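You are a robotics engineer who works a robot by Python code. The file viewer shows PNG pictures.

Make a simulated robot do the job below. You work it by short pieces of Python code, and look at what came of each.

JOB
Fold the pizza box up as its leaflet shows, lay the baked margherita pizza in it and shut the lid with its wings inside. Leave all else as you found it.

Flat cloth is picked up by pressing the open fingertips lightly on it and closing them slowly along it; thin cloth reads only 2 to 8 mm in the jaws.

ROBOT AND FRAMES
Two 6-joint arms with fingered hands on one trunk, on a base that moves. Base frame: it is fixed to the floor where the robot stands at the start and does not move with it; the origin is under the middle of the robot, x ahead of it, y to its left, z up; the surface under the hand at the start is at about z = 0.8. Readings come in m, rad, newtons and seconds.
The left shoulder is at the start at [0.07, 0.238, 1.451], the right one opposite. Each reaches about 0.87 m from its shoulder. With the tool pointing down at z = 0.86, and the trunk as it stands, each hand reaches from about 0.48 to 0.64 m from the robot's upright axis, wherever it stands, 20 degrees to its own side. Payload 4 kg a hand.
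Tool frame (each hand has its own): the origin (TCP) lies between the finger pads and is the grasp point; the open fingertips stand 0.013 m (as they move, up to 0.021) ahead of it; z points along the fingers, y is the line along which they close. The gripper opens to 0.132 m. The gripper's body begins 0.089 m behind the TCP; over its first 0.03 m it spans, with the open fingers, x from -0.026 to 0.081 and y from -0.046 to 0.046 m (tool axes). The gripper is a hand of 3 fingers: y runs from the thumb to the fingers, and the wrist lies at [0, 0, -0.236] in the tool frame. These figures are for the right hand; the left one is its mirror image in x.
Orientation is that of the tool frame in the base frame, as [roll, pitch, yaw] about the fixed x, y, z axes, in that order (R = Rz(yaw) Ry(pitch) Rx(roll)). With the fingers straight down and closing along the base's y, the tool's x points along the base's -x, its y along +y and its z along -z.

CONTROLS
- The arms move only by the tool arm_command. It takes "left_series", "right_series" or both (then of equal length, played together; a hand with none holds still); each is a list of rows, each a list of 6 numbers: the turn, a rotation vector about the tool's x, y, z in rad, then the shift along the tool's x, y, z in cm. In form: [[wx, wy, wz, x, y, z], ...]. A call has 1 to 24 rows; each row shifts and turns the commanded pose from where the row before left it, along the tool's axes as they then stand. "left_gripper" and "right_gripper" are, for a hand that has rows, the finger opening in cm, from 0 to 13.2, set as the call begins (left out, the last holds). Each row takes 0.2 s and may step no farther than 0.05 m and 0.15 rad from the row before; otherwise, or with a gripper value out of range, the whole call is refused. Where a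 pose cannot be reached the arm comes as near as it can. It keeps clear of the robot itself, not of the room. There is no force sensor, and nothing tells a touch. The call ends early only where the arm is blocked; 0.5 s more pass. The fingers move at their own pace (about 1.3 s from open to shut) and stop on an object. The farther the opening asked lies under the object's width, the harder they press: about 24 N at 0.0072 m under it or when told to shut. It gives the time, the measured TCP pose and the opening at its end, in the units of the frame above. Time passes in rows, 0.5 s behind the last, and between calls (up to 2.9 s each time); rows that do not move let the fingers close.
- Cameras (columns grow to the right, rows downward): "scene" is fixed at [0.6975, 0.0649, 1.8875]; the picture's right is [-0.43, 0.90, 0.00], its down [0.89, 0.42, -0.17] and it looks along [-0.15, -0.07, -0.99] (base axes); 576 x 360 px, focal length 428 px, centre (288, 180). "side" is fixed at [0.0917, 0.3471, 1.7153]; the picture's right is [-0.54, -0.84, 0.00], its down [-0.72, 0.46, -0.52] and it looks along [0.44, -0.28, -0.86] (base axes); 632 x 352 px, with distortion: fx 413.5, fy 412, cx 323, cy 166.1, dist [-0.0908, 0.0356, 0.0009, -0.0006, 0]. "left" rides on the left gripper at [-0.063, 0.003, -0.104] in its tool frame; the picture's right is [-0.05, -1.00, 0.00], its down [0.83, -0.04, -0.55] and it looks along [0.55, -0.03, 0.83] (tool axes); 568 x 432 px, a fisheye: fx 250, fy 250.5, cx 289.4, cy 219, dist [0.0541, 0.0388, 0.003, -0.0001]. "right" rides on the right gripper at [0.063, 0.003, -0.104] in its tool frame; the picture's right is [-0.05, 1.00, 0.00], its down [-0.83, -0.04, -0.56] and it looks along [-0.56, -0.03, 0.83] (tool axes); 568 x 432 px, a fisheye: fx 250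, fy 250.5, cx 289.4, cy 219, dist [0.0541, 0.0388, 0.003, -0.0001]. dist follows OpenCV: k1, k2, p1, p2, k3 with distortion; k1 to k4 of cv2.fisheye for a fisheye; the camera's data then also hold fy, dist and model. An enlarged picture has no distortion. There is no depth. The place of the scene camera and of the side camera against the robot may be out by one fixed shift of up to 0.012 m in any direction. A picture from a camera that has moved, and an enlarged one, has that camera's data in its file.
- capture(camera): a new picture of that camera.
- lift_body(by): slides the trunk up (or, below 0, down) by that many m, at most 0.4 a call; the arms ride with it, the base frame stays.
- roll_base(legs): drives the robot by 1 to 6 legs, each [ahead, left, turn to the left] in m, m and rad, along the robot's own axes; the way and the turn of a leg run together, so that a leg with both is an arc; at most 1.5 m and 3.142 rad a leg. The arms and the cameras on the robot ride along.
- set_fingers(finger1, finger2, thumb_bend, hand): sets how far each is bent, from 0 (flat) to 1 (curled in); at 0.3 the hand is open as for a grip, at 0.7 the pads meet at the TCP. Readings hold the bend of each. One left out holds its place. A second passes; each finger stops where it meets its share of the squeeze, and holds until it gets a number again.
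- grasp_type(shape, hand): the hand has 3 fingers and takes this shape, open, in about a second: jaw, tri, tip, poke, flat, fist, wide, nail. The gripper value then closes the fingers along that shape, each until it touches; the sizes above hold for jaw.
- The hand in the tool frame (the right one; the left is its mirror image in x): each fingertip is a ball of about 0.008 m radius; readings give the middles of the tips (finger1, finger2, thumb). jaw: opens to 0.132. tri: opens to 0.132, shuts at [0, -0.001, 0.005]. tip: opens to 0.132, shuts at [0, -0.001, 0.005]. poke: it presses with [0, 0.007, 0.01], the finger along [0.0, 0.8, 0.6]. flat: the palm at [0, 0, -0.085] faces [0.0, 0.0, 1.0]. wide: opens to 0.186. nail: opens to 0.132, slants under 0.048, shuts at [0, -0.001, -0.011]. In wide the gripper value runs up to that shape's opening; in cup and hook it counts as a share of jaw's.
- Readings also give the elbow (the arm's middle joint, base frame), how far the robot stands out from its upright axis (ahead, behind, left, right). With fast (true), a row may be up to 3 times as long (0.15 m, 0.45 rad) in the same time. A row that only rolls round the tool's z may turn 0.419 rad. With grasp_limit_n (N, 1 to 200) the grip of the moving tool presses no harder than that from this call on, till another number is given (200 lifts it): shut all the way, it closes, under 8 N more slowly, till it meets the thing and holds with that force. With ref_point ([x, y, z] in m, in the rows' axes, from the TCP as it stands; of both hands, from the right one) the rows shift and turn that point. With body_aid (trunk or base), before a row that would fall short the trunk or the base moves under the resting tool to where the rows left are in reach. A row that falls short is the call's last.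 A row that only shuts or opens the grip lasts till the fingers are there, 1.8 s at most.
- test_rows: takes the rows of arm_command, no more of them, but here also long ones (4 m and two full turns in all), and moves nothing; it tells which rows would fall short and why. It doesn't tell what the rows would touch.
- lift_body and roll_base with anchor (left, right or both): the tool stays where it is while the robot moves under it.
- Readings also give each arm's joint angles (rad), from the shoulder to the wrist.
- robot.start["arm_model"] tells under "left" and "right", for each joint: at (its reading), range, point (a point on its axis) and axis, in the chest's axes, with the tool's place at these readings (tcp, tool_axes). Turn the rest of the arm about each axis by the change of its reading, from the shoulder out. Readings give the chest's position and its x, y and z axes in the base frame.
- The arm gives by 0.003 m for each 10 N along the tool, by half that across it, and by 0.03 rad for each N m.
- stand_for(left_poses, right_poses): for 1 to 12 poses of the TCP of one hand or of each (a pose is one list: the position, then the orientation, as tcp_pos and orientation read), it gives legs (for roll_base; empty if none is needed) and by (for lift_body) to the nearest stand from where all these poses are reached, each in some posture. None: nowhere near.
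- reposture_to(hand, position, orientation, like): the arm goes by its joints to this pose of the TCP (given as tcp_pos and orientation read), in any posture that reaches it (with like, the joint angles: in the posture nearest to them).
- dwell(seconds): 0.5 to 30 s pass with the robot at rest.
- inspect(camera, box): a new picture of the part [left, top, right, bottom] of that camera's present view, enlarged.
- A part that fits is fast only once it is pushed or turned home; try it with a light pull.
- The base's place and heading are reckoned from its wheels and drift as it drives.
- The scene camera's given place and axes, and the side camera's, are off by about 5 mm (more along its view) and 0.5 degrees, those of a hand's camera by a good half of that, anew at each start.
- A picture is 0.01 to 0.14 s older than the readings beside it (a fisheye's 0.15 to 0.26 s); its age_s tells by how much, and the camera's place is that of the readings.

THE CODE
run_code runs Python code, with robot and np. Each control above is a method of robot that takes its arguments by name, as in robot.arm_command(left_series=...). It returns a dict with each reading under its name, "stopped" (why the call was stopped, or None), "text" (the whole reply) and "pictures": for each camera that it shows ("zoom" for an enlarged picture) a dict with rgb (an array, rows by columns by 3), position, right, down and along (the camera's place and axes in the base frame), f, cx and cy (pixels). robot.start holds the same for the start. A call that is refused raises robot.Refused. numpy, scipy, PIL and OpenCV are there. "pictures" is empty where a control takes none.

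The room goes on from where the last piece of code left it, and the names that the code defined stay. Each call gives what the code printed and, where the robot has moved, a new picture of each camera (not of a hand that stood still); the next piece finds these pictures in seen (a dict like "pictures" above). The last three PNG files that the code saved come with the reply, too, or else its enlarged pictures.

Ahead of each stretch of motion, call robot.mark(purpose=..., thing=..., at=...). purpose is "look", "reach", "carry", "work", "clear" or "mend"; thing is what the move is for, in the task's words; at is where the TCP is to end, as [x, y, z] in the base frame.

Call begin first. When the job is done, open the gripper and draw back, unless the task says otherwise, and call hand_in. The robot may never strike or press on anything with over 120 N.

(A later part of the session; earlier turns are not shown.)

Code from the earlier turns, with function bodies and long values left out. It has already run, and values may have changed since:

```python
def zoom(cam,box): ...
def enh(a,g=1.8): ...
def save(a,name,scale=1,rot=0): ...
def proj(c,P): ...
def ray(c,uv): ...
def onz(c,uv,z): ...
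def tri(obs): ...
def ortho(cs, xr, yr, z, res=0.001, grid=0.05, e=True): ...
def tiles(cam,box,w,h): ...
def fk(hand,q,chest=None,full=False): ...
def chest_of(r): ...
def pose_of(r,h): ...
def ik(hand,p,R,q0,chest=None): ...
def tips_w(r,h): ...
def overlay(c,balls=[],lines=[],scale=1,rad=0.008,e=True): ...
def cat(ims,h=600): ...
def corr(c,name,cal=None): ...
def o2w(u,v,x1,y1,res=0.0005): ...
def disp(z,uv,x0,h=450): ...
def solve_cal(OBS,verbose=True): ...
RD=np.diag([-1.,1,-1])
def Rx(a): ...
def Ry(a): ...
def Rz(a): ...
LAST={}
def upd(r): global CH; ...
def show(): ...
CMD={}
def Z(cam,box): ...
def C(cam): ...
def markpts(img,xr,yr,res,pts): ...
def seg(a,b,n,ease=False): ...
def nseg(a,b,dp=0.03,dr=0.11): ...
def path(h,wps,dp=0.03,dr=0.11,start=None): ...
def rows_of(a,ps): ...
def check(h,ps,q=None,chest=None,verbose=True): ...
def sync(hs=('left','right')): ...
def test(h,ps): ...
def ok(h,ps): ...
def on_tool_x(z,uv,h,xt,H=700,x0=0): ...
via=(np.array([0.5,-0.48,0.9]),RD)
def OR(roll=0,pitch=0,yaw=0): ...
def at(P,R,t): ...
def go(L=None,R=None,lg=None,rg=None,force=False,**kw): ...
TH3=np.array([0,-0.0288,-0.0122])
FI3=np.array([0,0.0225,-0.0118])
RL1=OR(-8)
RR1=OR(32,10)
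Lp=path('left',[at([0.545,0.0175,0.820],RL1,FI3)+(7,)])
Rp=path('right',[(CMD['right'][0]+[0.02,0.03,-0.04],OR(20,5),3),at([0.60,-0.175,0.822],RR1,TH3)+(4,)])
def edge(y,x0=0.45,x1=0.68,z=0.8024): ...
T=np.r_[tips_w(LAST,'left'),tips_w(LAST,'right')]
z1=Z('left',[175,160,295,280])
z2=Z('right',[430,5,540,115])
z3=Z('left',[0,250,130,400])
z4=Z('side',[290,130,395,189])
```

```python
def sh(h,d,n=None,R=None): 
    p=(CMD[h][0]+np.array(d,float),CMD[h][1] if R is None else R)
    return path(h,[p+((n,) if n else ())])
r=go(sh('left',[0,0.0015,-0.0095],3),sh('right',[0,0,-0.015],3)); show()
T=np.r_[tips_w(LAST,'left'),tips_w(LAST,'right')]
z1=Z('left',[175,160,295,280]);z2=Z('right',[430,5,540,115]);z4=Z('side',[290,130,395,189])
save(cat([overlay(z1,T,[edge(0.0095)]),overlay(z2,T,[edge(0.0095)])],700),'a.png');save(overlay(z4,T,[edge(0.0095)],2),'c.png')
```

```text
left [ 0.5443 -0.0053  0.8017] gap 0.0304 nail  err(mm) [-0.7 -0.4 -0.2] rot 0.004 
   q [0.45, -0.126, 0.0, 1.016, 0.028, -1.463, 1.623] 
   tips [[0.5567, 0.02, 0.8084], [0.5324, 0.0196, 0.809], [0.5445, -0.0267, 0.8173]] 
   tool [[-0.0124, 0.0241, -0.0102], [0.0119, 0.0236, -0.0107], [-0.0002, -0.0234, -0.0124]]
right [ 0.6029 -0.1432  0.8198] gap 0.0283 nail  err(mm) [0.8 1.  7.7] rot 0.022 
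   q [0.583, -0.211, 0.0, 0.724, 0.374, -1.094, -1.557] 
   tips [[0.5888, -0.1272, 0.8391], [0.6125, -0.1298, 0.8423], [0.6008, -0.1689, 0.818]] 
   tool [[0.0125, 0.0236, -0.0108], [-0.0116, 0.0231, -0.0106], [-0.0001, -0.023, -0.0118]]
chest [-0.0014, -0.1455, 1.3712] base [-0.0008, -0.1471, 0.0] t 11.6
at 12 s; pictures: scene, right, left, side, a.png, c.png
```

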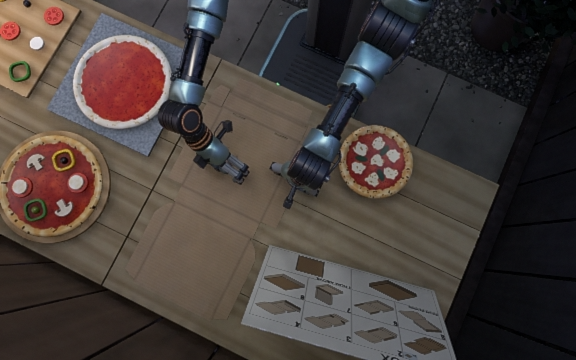

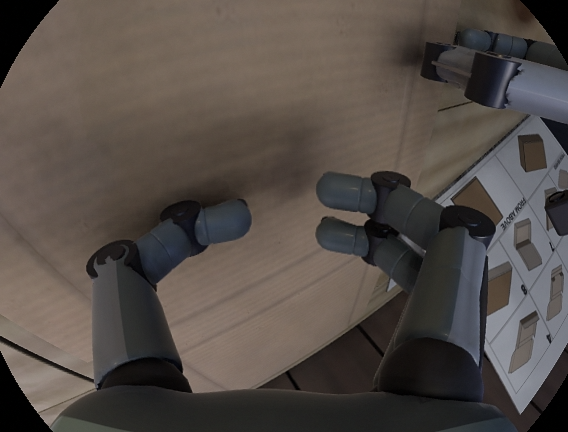

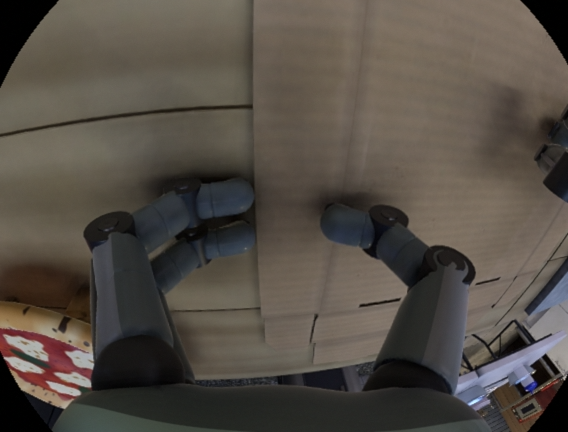

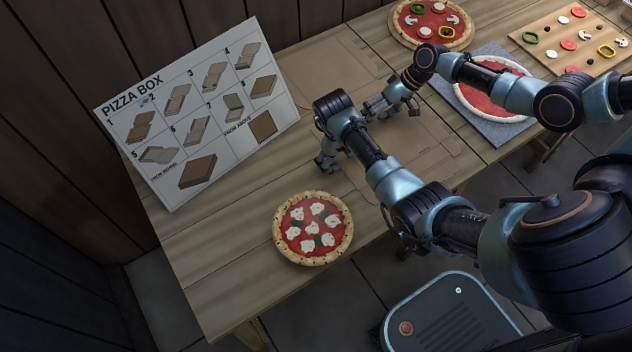

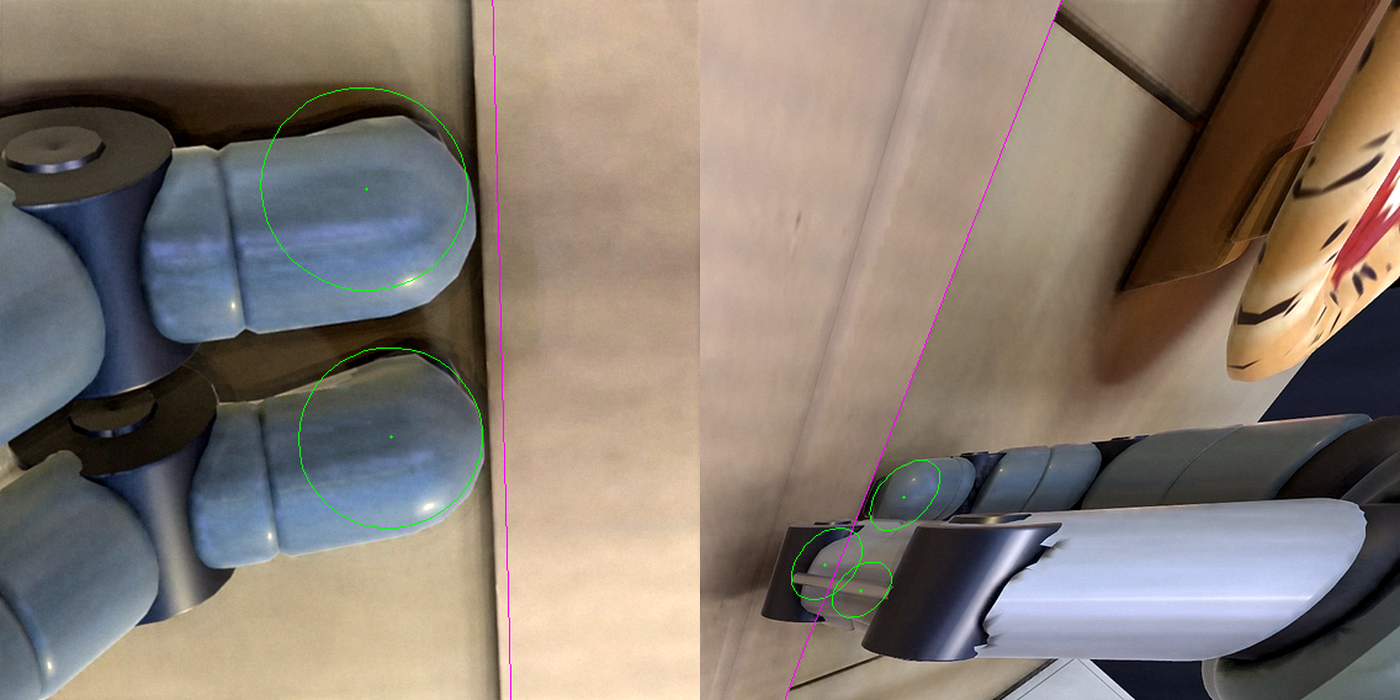

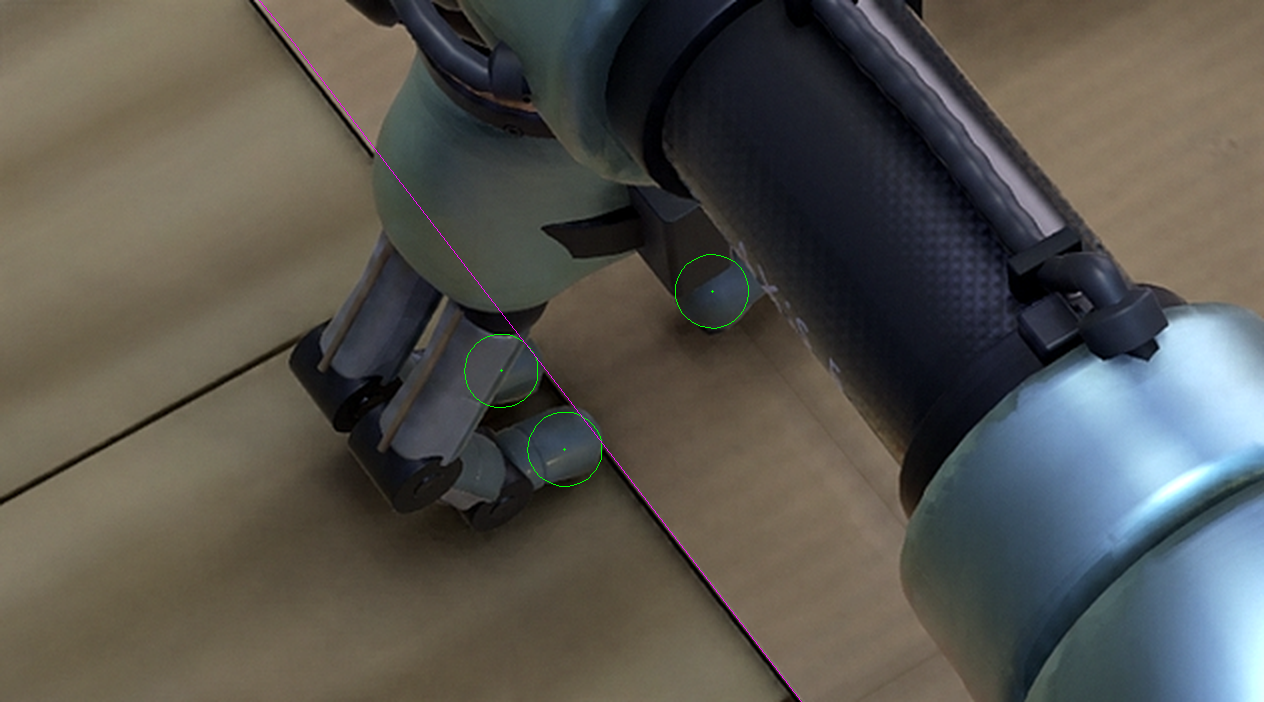

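```python
z3=Z('right',[75,180,265,300]); z5=Z('side',[350,70,455,129]); z6=Z('left',[488,95,568,205])
save(overlay(z3,T,[],2),'a.png');save(overlay(z5,T,[],2),'b.png');save(overlay(z6,T,[],1.5),'c.png')
c=C('right')
p,R=pose_of(LAST,'right')
for uv in [(178,208),(108,257)]:
    d=R.T@ray(c,uv); o=R.T@(c['position']-p); t=o+d*(0.0115-o[0])/d[0]; t[0]=0; print(t,p+R@t)
print(LAST['chest axes'],LAST['right_bend'],LAST['left_bend'])
```

```text
[ 0.     -0.0454 -0.0174] [ 0.5996 -0.191   0.8113]
[ 0.     -0.0618 -0.0485] [ 0.594  -0.2207  0.8292]
[[1.0, 0.0003, 0.0001], [-0.0003, 1.0, -0.0002], [-0.0001, 0.0002, 1.0]] [0.66, 0.66, 0.5] [0.66, 0.66, 0.5]
at 12 s; pictures: a.png, b.png, c.png
```

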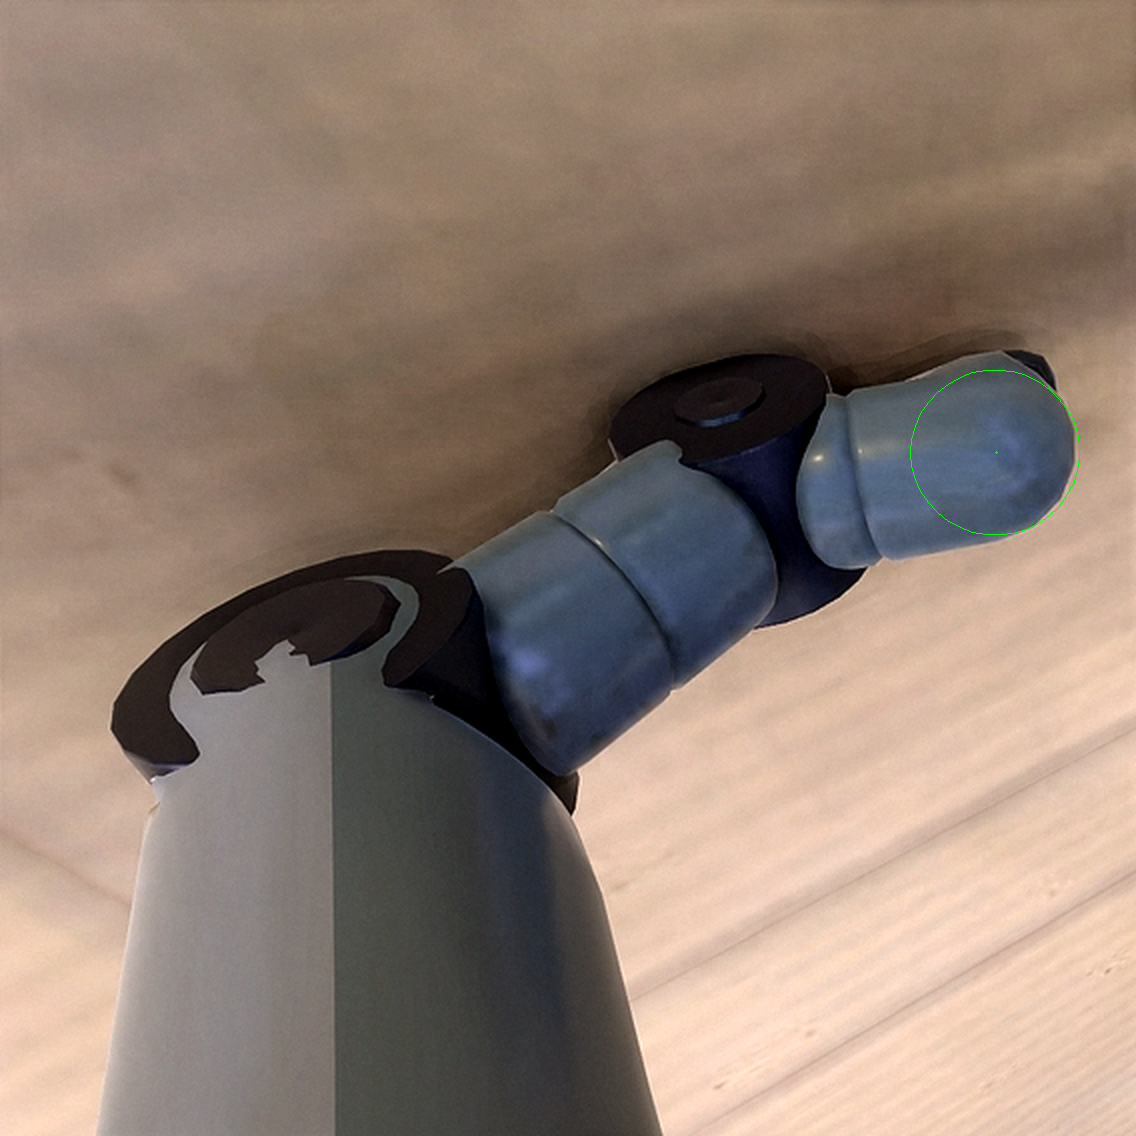

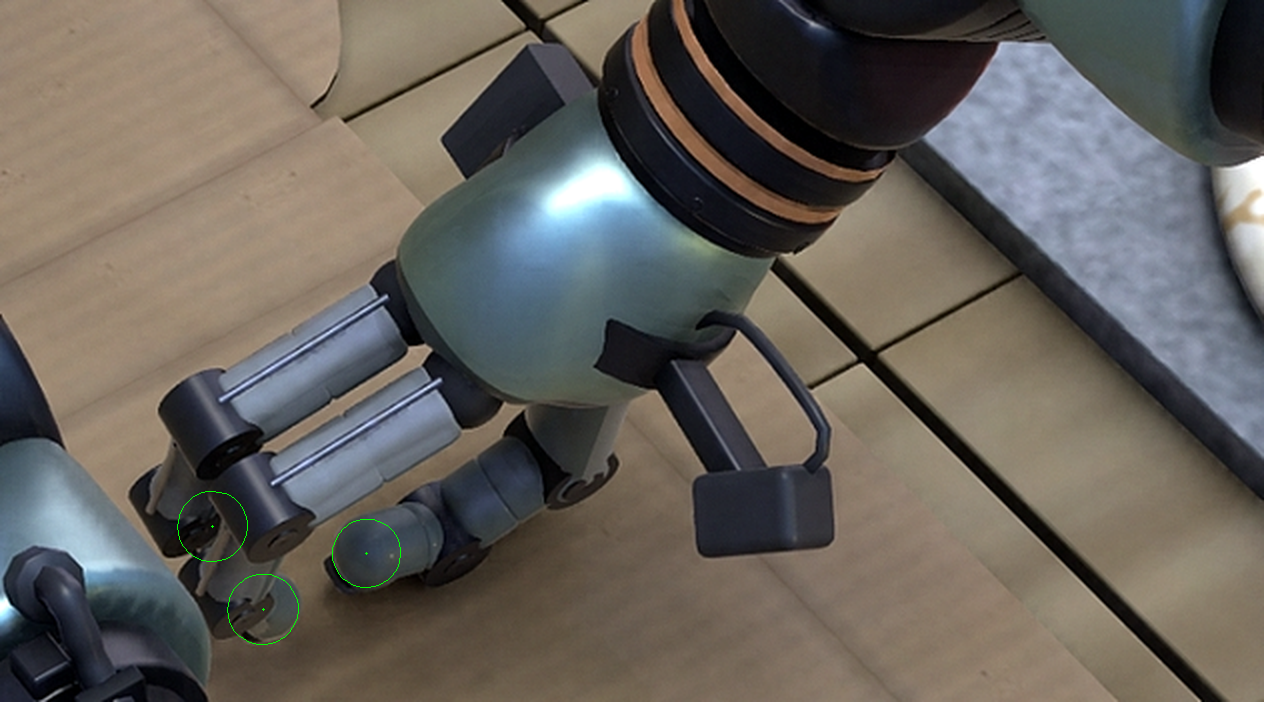

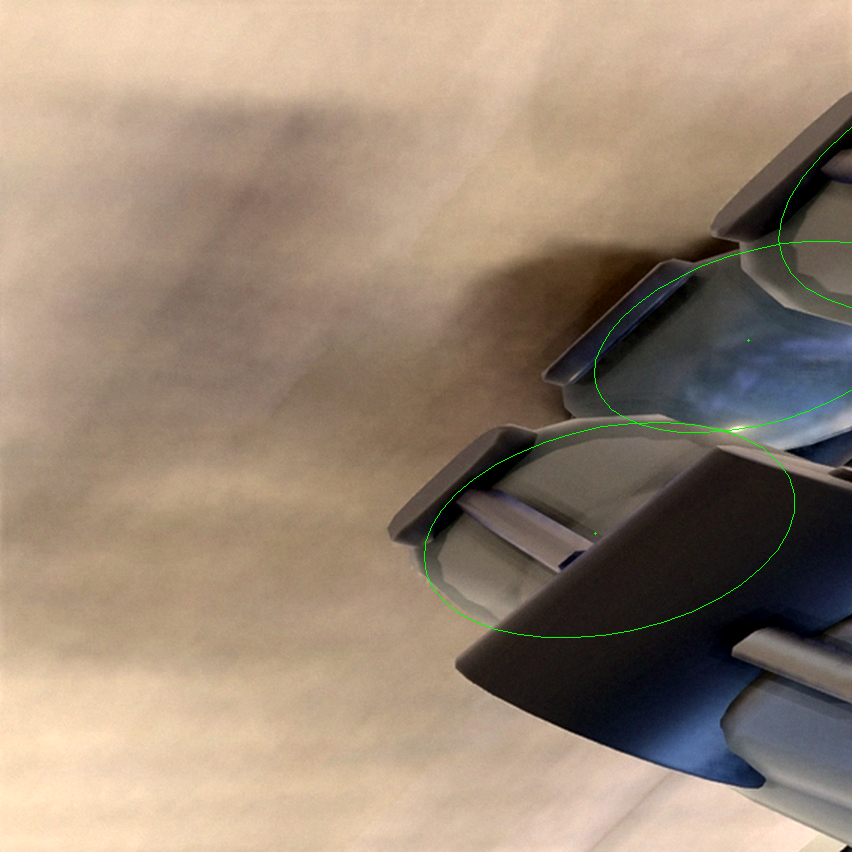

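```python
def yz_tri(h,obs):
    p,R=pose_of(LAST,h); A=[];b=[]
    for c,uv in obs:
        d=(R.T@ray(c,uv))[1:];o=(R.T@(c['position']-p))[1:]; n=np.array([-d[1],d[0]])/np.linalg.norm(d); A.append(n);b.append(n@o)
    return np.linalg.lstsq(np.array(A),np.array(b),rcond=None)[0]
s=z1['rgb'].shape[0]/700
print('DIP',yz_tri('left',[(z1,(55*s,147*s)),(z4,(499/2,497/2))]))
print('tip',yz_tri('left',[(z1,(372*s,215*s)),(z4,(564/2,443/2))]))
cl=C('left')
print('PIP',yz_tri('left',[(cl,(108,226)),(z4,(422/2,485/2))]))
for uv in [(232,240),(372,215)]: print(on_tool_x(z1,uv,'left',-0.012))
print('R thumb nail',[yz_tri('right',[(z3,a),(z5,b)]) for a,b in [((1048/2,360/2),(330/2,578/2)),((995/2,447/2),(366/2,548/2)),((720/2,402/2),(458/2,561/2))]])
print(yz_tri('right',[(z3,(1048/2,360/2)),(z6,(600/1.5,318/1.5))]))
z7=Z('right',[440,15,510,75]); save(enh(z7['rgb']),'a.png',2)
z8=Z('side',[305,150,345,176]); save(enh(z8['rgb']),'b.png',2)
```

```text
DIP [ 0.0432 -0.0202]
tip [ 0.0233 -0.0125]
PIP [ 0.06   -0.0489]
[-0.012   0.0325 -0.0184]
[-0.012   0.023  -0.0136]
R thumb nail [array([-0.0186, -0.0024]), array([-0.0228, -0.0126]), array([-0.0442, -0.0184])]
[-0.0186 -0.0024]
at 12 s; pictures: a.png, b.png
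```

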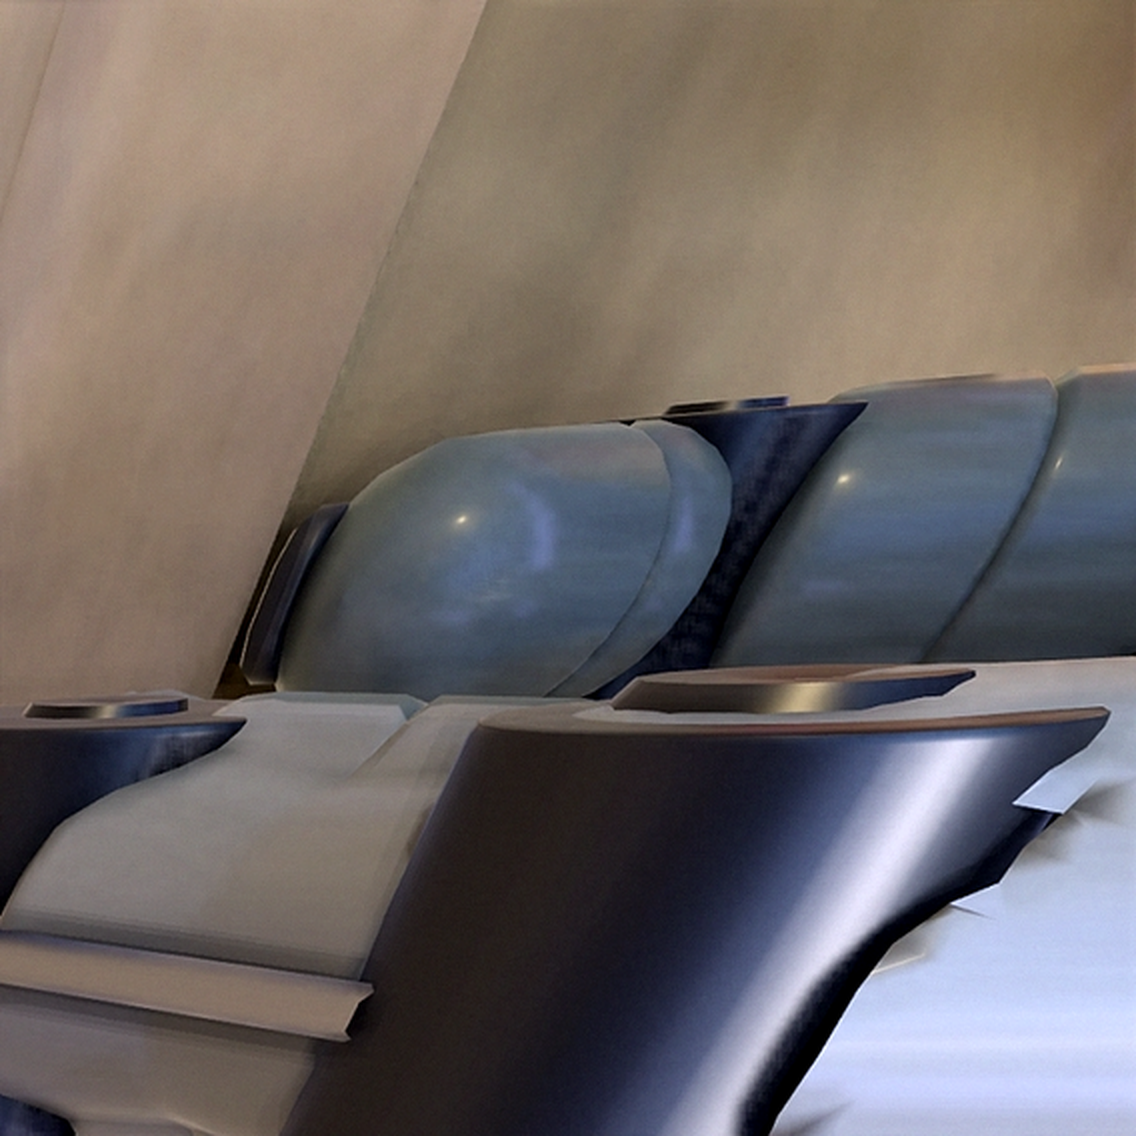

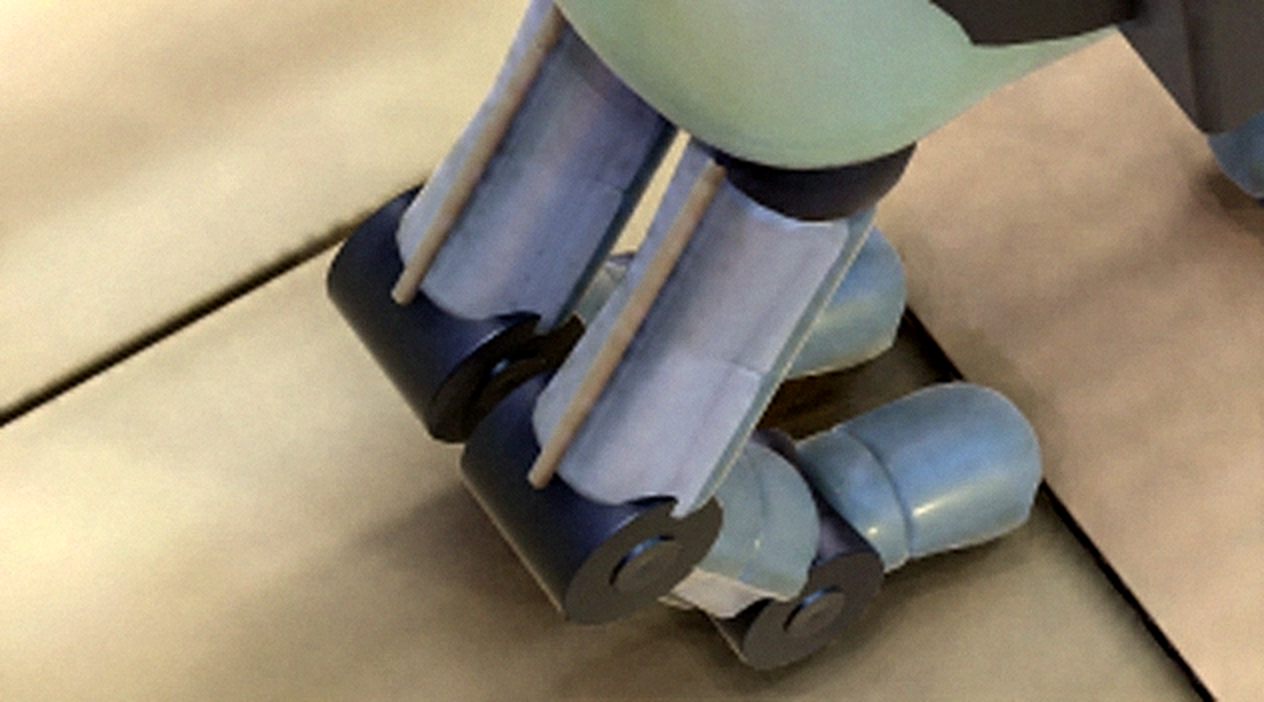

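```python
robot.mark(purpose='work',thing='left side wall of the pizza box',at=[0.545,-0.014,0.80])
p0,R0=CMD['left']
Lp=path('left',[(p0+[0,-0.001,-0.002],R0,1),(p0+[0,-0.0095,-0.002],R0,4)])
r=go(Lp,sh('right',[0,0,0.002],1)); show()
def lookL():
    T=np.r_[tips_w(LAST,'left'),tips_w(LAST,'right')]
    z1=Z('left',[175,160,295,280]);z7=Z('right',[430,10,520,80]);z8=Z('side',[300,140,360,180])
    save(cat([overlay(z1,[],[edge(0.0095)]),overlay(z7,[],[edge(0.0095)])],700),'a.png');save(overlay(z8,[],[edge(0.0095)],2),'b.png')
lookL()
```

```text
left [ 0.5461 -0.0123  0.8019] gap 0.0317 nail  err(mm) [1.1 2.1 2. ] rot 0.003 
   q [0.456, -0.14, 0.0, 1.002, 0.01, -1.452, 1.632] 
   tips [[0.559, 0.014, 0.8087], [0.5339, 0.0138, 0.8076], [0.5463, -0.0338, 0.8174]] 
   tool [[-0.0129, 0.0251, -0.0103], [0.0122, 0.0251, -0.0092], [-0.0002, -0.0234, -0.0124]]
right [ 0.6019 -0.1425  0.8207] gap 0.0293 nail  err(mm) [-0.2  1.7  6.6] rot 0.019 
   q [0.581, -0.211, 0.0, 0.728, 0.375, -1.1, -1.559] 
   tips [[0.5878, -0.1265, 0.8401], [0.6116, -0.1291, 0.8433], [0.5997, -0.1701, 0.8174]] 
   tool [[0.0125, 0.0236, -0.0108], [-0.0116, 0.0231, -0.0106], [0.0001, -0.0254, -0.0116]]
chest [-0.0004, -0.1444, 1.3714] base [-0.0008, -0.147, 0.0] t 13.1
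at 13 s; pictures: scene, left, side, a.png, b.png
```

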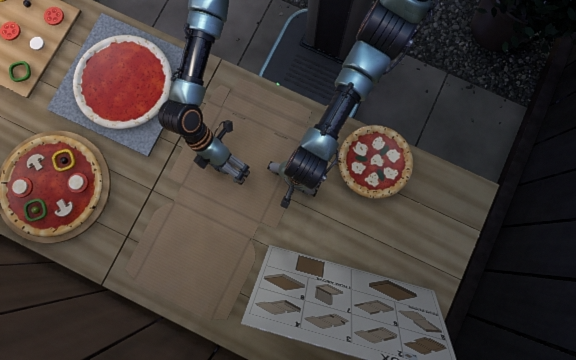

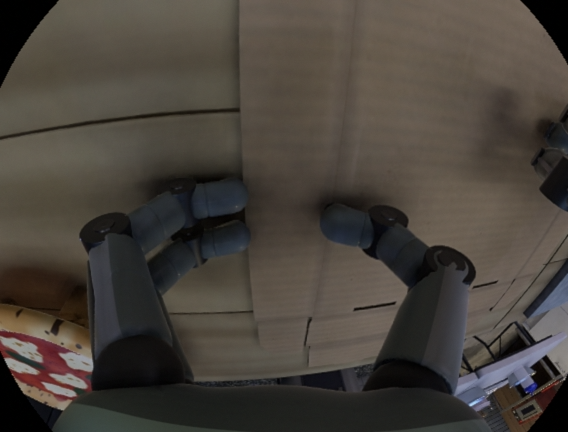

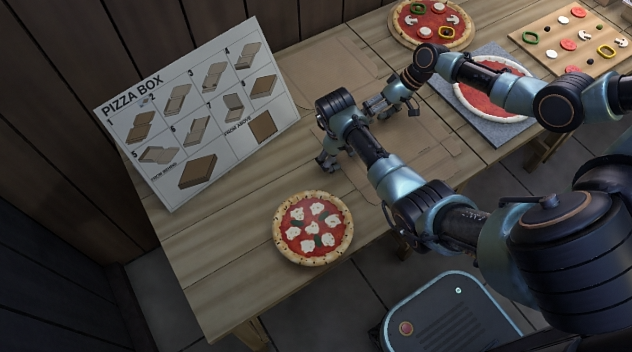

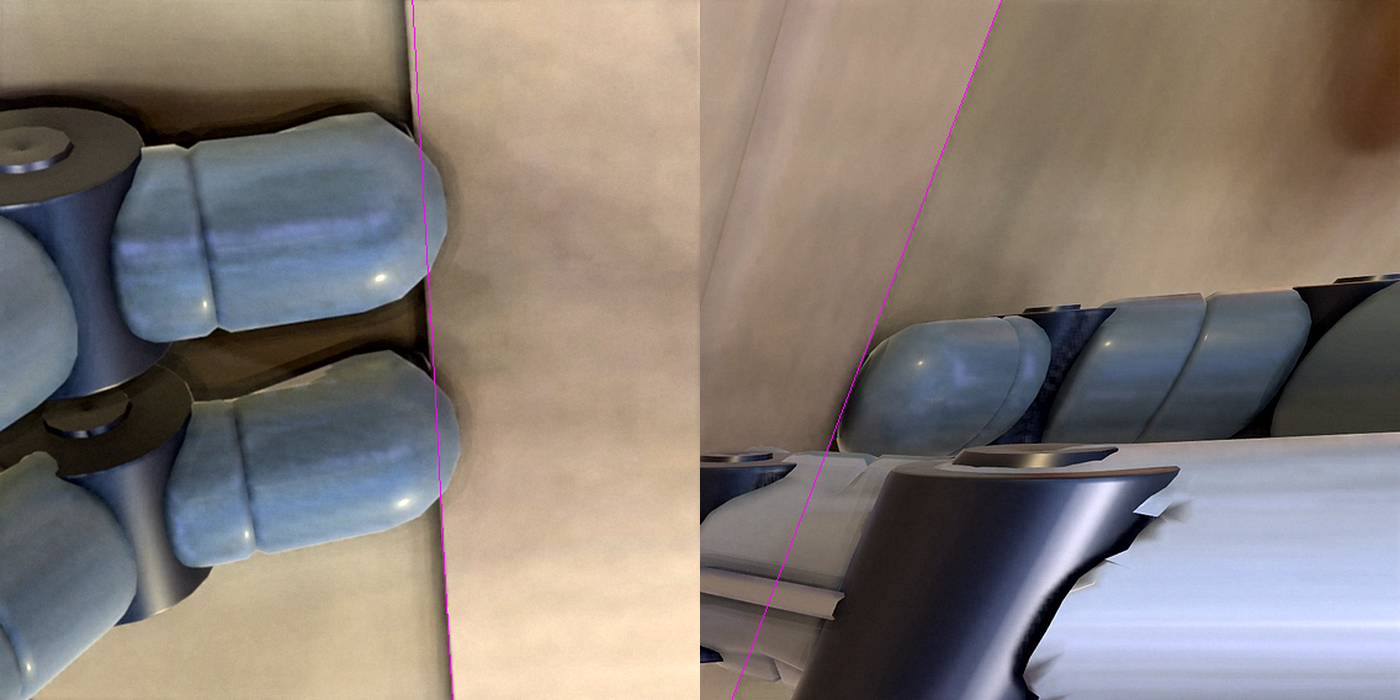

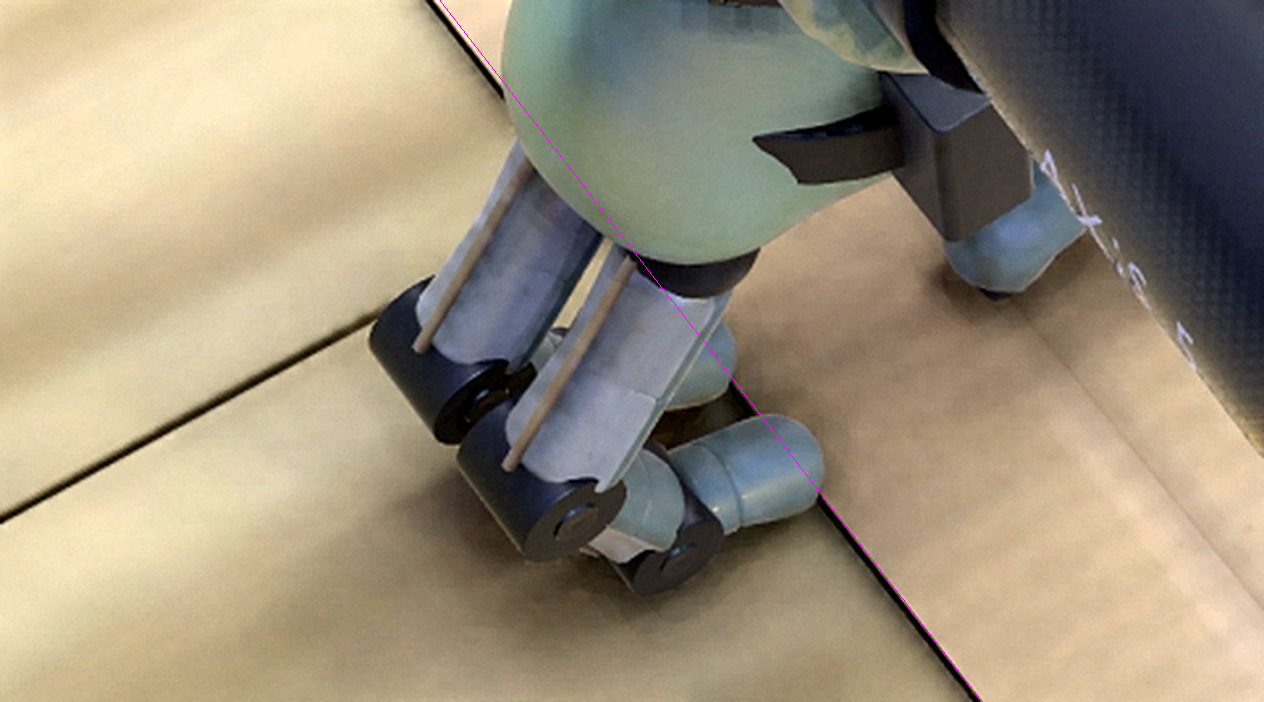

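```python
p0,R0=CMD['left']; pS=p0.copy()
Lp=[(p0+[0,-0.0425*(1-np.cos(a))-0.001*a/0.38,0.0425*np.sin(a)+0.001],R0) for a in np.radians([3,7,12,17,22])]
r=go(Lp); show(); lookL()
```

```text
left [ 0.5438 -0.0179  0.8176] gap 0.0286 nail  err(mm) [-1.2  0.6  0.7] rot 0.003 
   q [0.44, -0.157, 0.0, 1.075, -0.002, -1.511, 1.637] 
   tips [[0.556, 0.0053, 0.8256], [0.5317, 0.0053, 0.8254], [0.5441, -0.0393, 0.8332]] 
   tool [[-0.0122, 0.0218, -0.0112], [0.0121, 0.0219, -0.0109], [-0.0002, -0.0234, -0.0124]]
right [ 0.603  -0.1435  0.8209] gap 0.0295 nail  err(mm) [0.9 0.7 6.8] rot 0.018 
   q [0.581, -0.209, 0.0, 0.728, 0.379, -1.1, -1.562] 
   tips [[0.5888, -0.1276, 0.8403], [0.6126, -0.1301, 0.8435], [0.6011, -0.1707, 0.8188]] 
   tool [[0.0125, 0.0236, -0.0108], [-0.0116, 0.0231, -0.0106], [-0.0003, -0.0244, -0.0123]]
chest [0.0008, -0.1469, 1.3722] base [-0.0008, -0.1472, 0.0] t 14.5
at 14 s; pictures: scene, left, side, a.png, b.png
```

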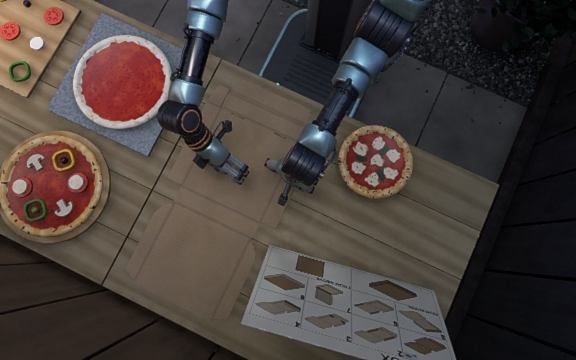

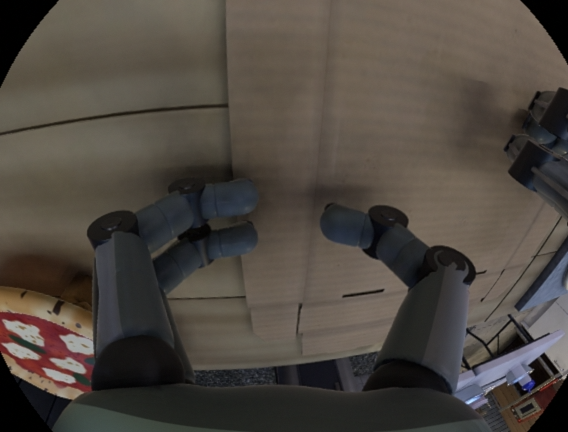

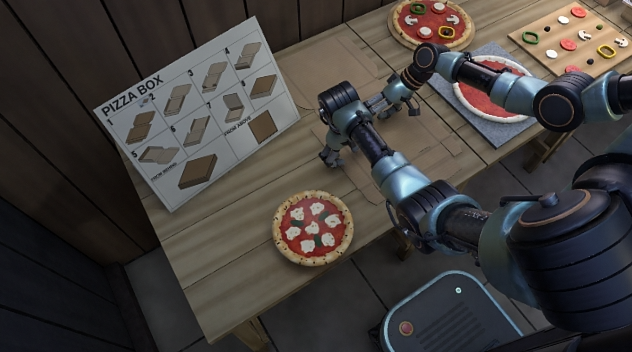

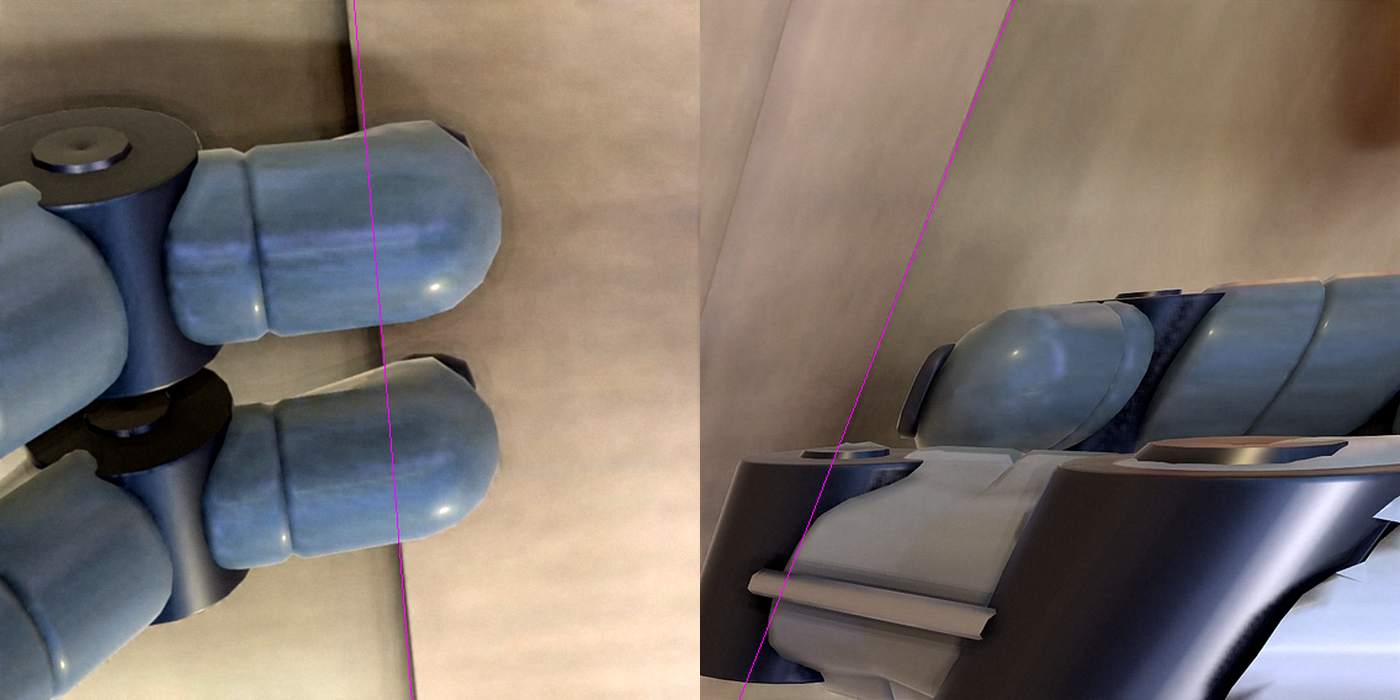

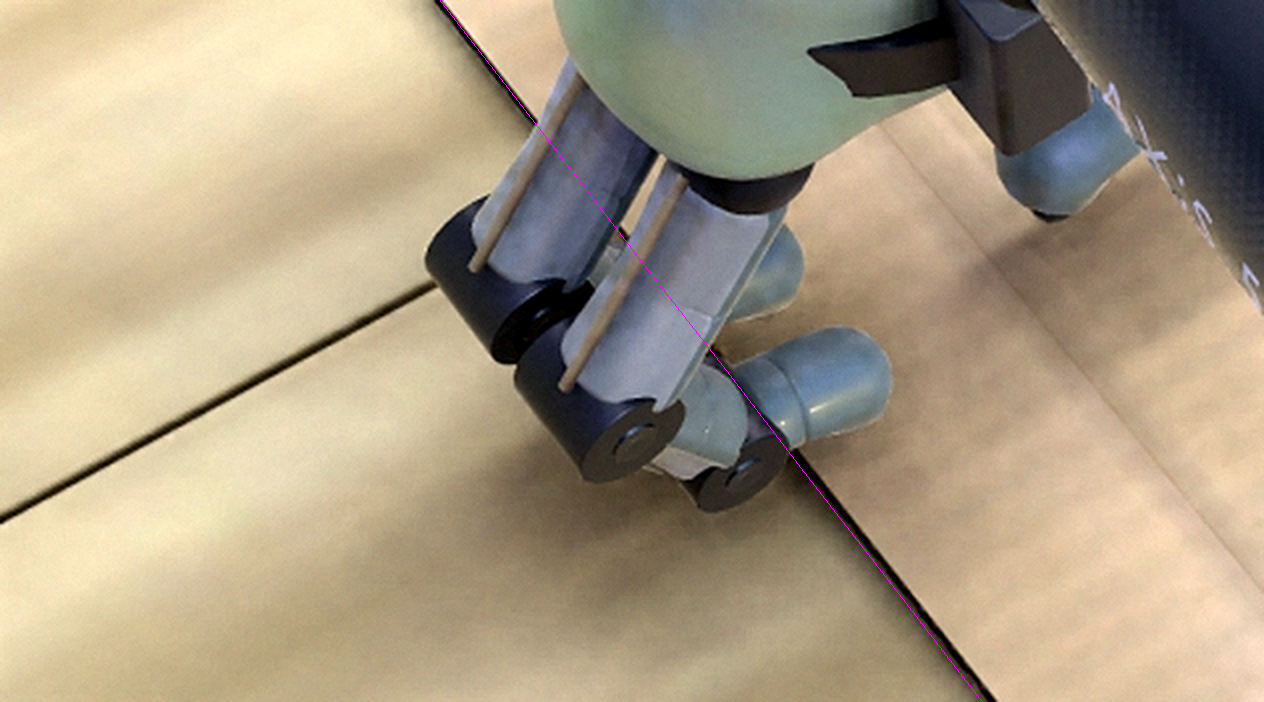

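```python
robot.mark(purpose='mend',thing='left side wall of the pizza box',at=[0.545,-0.017,0.812])
RL2=OR(-5)
Lp=path('left',[([0.545,-0.017,0.814],RL2,3)])
r=go(Lp,lg=6.2); show()
z1=Z('left',[130,140,270,280]);z4=Z('side',[290,130,395,189])
T=np.r_[tips_w(LAST,'left'),tips_w(LAST,'right')]
save(cat([overlay(z1,T,[edge(0.0095)])],700),'a.png');save(overlay(z4,T,[edge(0.0095)],2),'b.png')
```

```text
left [ 0.5435 -0.0172  0.8144] gap 0.0618 nail  err(mm) [-1.5 -0.2  0.4] rot 0.007 
   q [0.44, -0.176, 0.0, 1.065, -0.066, -1.501, 1.649] 
   tips [[0.5558, 0.0214, 0.8117], [0.5314, 0.0209, 0.8114], [0.5446, -0.056, 0.8208]] 
   tool [[-0.0123, 0.0387, -0.0009], [0.0121, 0.0382, -0.0006], [-0.0011, -0.0392, -0.0027]]
right [ 0.6028 -0.1435  0.8214] gap 0.0291 nail  err(mm) [0.7 0.7 7.3] rot 0.018 
   q [0.578, -0.209, 0.0, 0.737, 0.379, -1.103, -1.564] 
   tips [[0.5886, -0.1276, 0.8408], [0.6123, -0.1301, 0.844], [0.6009, -0.17, 0.8183]] 
   tool [[0.0125, 0.0236, -0.0108], [-0.0116, 0.0231, -0.0106], [0.0, -0.0243, -0.0112]]
chest [0.0012, -0.1471, 1.3722] base [-0.0008, -0.1471, 0.0] t 15.9
at 16 s; pictures: scene, left, side, a.png, b.png
```

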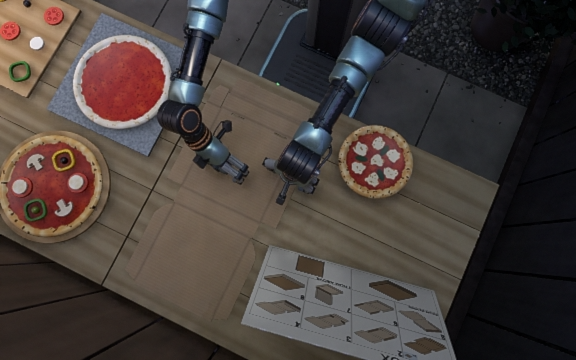

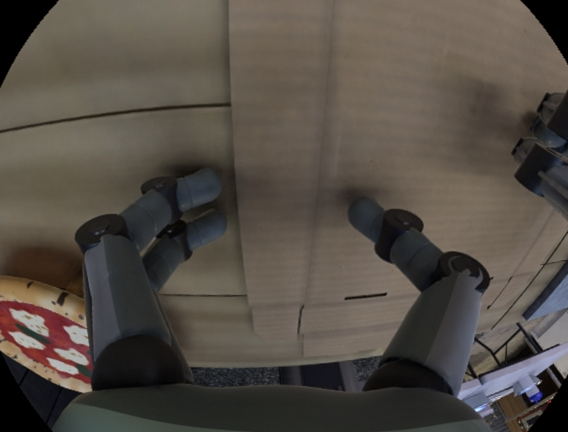

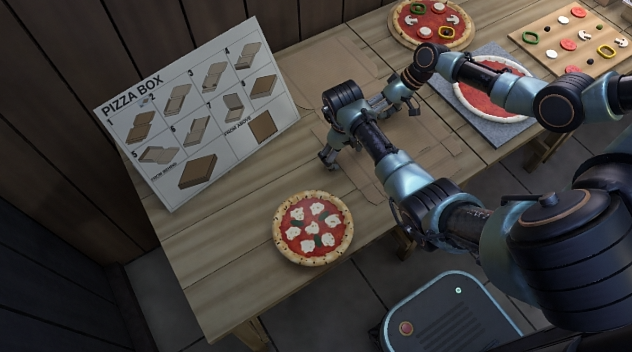

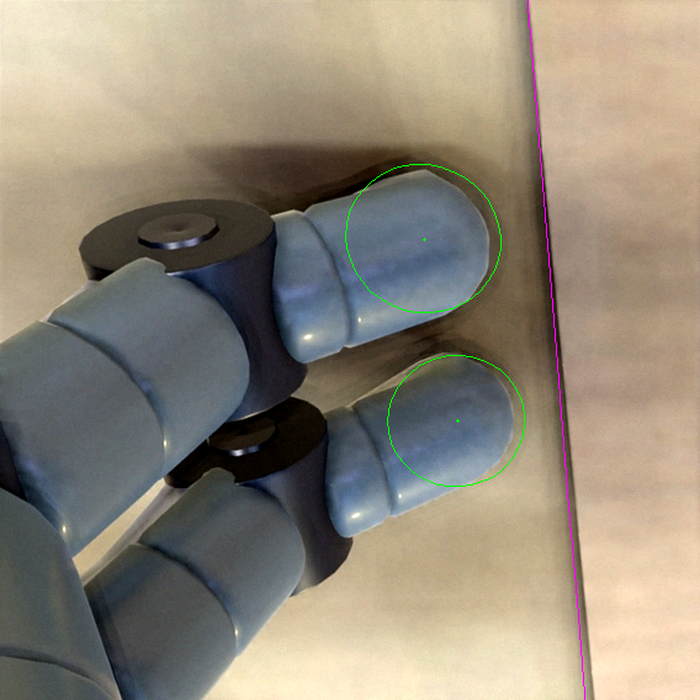

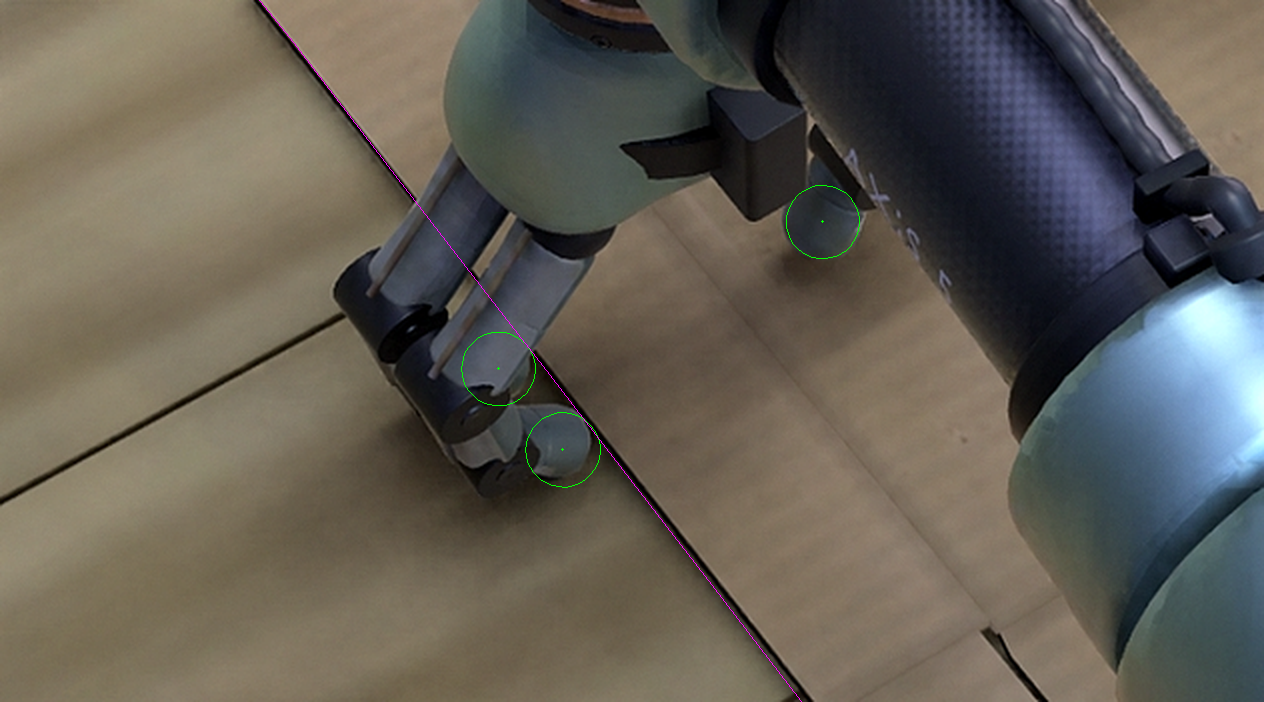

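```python
robot.mark(purpose='work',thing='left side wall of the pizza box',at=[0.545,-0.032,0.811])
p0,R0=CMD['left']
Lp=path('left',[(p0+[0,-0.002,-0.0035],R0,1),(p0+[0,-0.0155,-0.0035],R0,5)])
r=go(Lp); show()
def lookL():
    T=np.r_[tips_w(LAST,'left'),tips_w(LAST,'right')]
    z1=Z('left',[150,140,270,260]);z7=Z('right',[425,10,515,80]);z8=Z('side',[300,140,360,180])
    save(cat([overlay(z1,[],[edge(0.0095)]),overlay(z7,[],[edge(0.0095)])],700),'a.png');save(overlay(z8,[],[edge(0.0095)],2),'b.png')
lookL()
```

```text
left [ 0.5461 -0.0324  0.8127] gap 0.0626 nail  err(mm) [1.1 0.1 2.2] rot 0.003 
   q [0.449, -0.206, 0.0, 1.037, -0.099, -1.482, 1.67] 
   tips [[0.5583, 0.0087, 0.8098], [0.5338, 0.0083, 0.8102], [0.5473, -0.0712, 0.8188]] 
   tool [[-0.0123, 0.0412, -0.0006], [0.0122, 0.0408, -0.0011], [-0.0011, -0.0392, -0.0027]]
right [ 0.6028 -0.1436  0.8214] gap 0.0291 nail  err(mm) [0.7 0.6 7.3] rot 0.018 
   q [0.578, -0.209, 0.0, 0.735, 0.379, -1.101, -1.566] 
   tips [[0.5885, -0.1277, 0.8408], [0.6123, -0.1302, 0.844], [0.6008, -0.1701, 0.8183]] 
   tool [[0.0125, 0.0236, -0.0108], [-0.0116, 0.0231, -0.0106], [0.0, -0.0243, -0.0112]]
chest [0.0007, -0.1468, 1.3722] base [-0.0008, -0.147, 0.0] t 17.6
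at 18 s; pictures: scene, left, side, a.png, b.png
```

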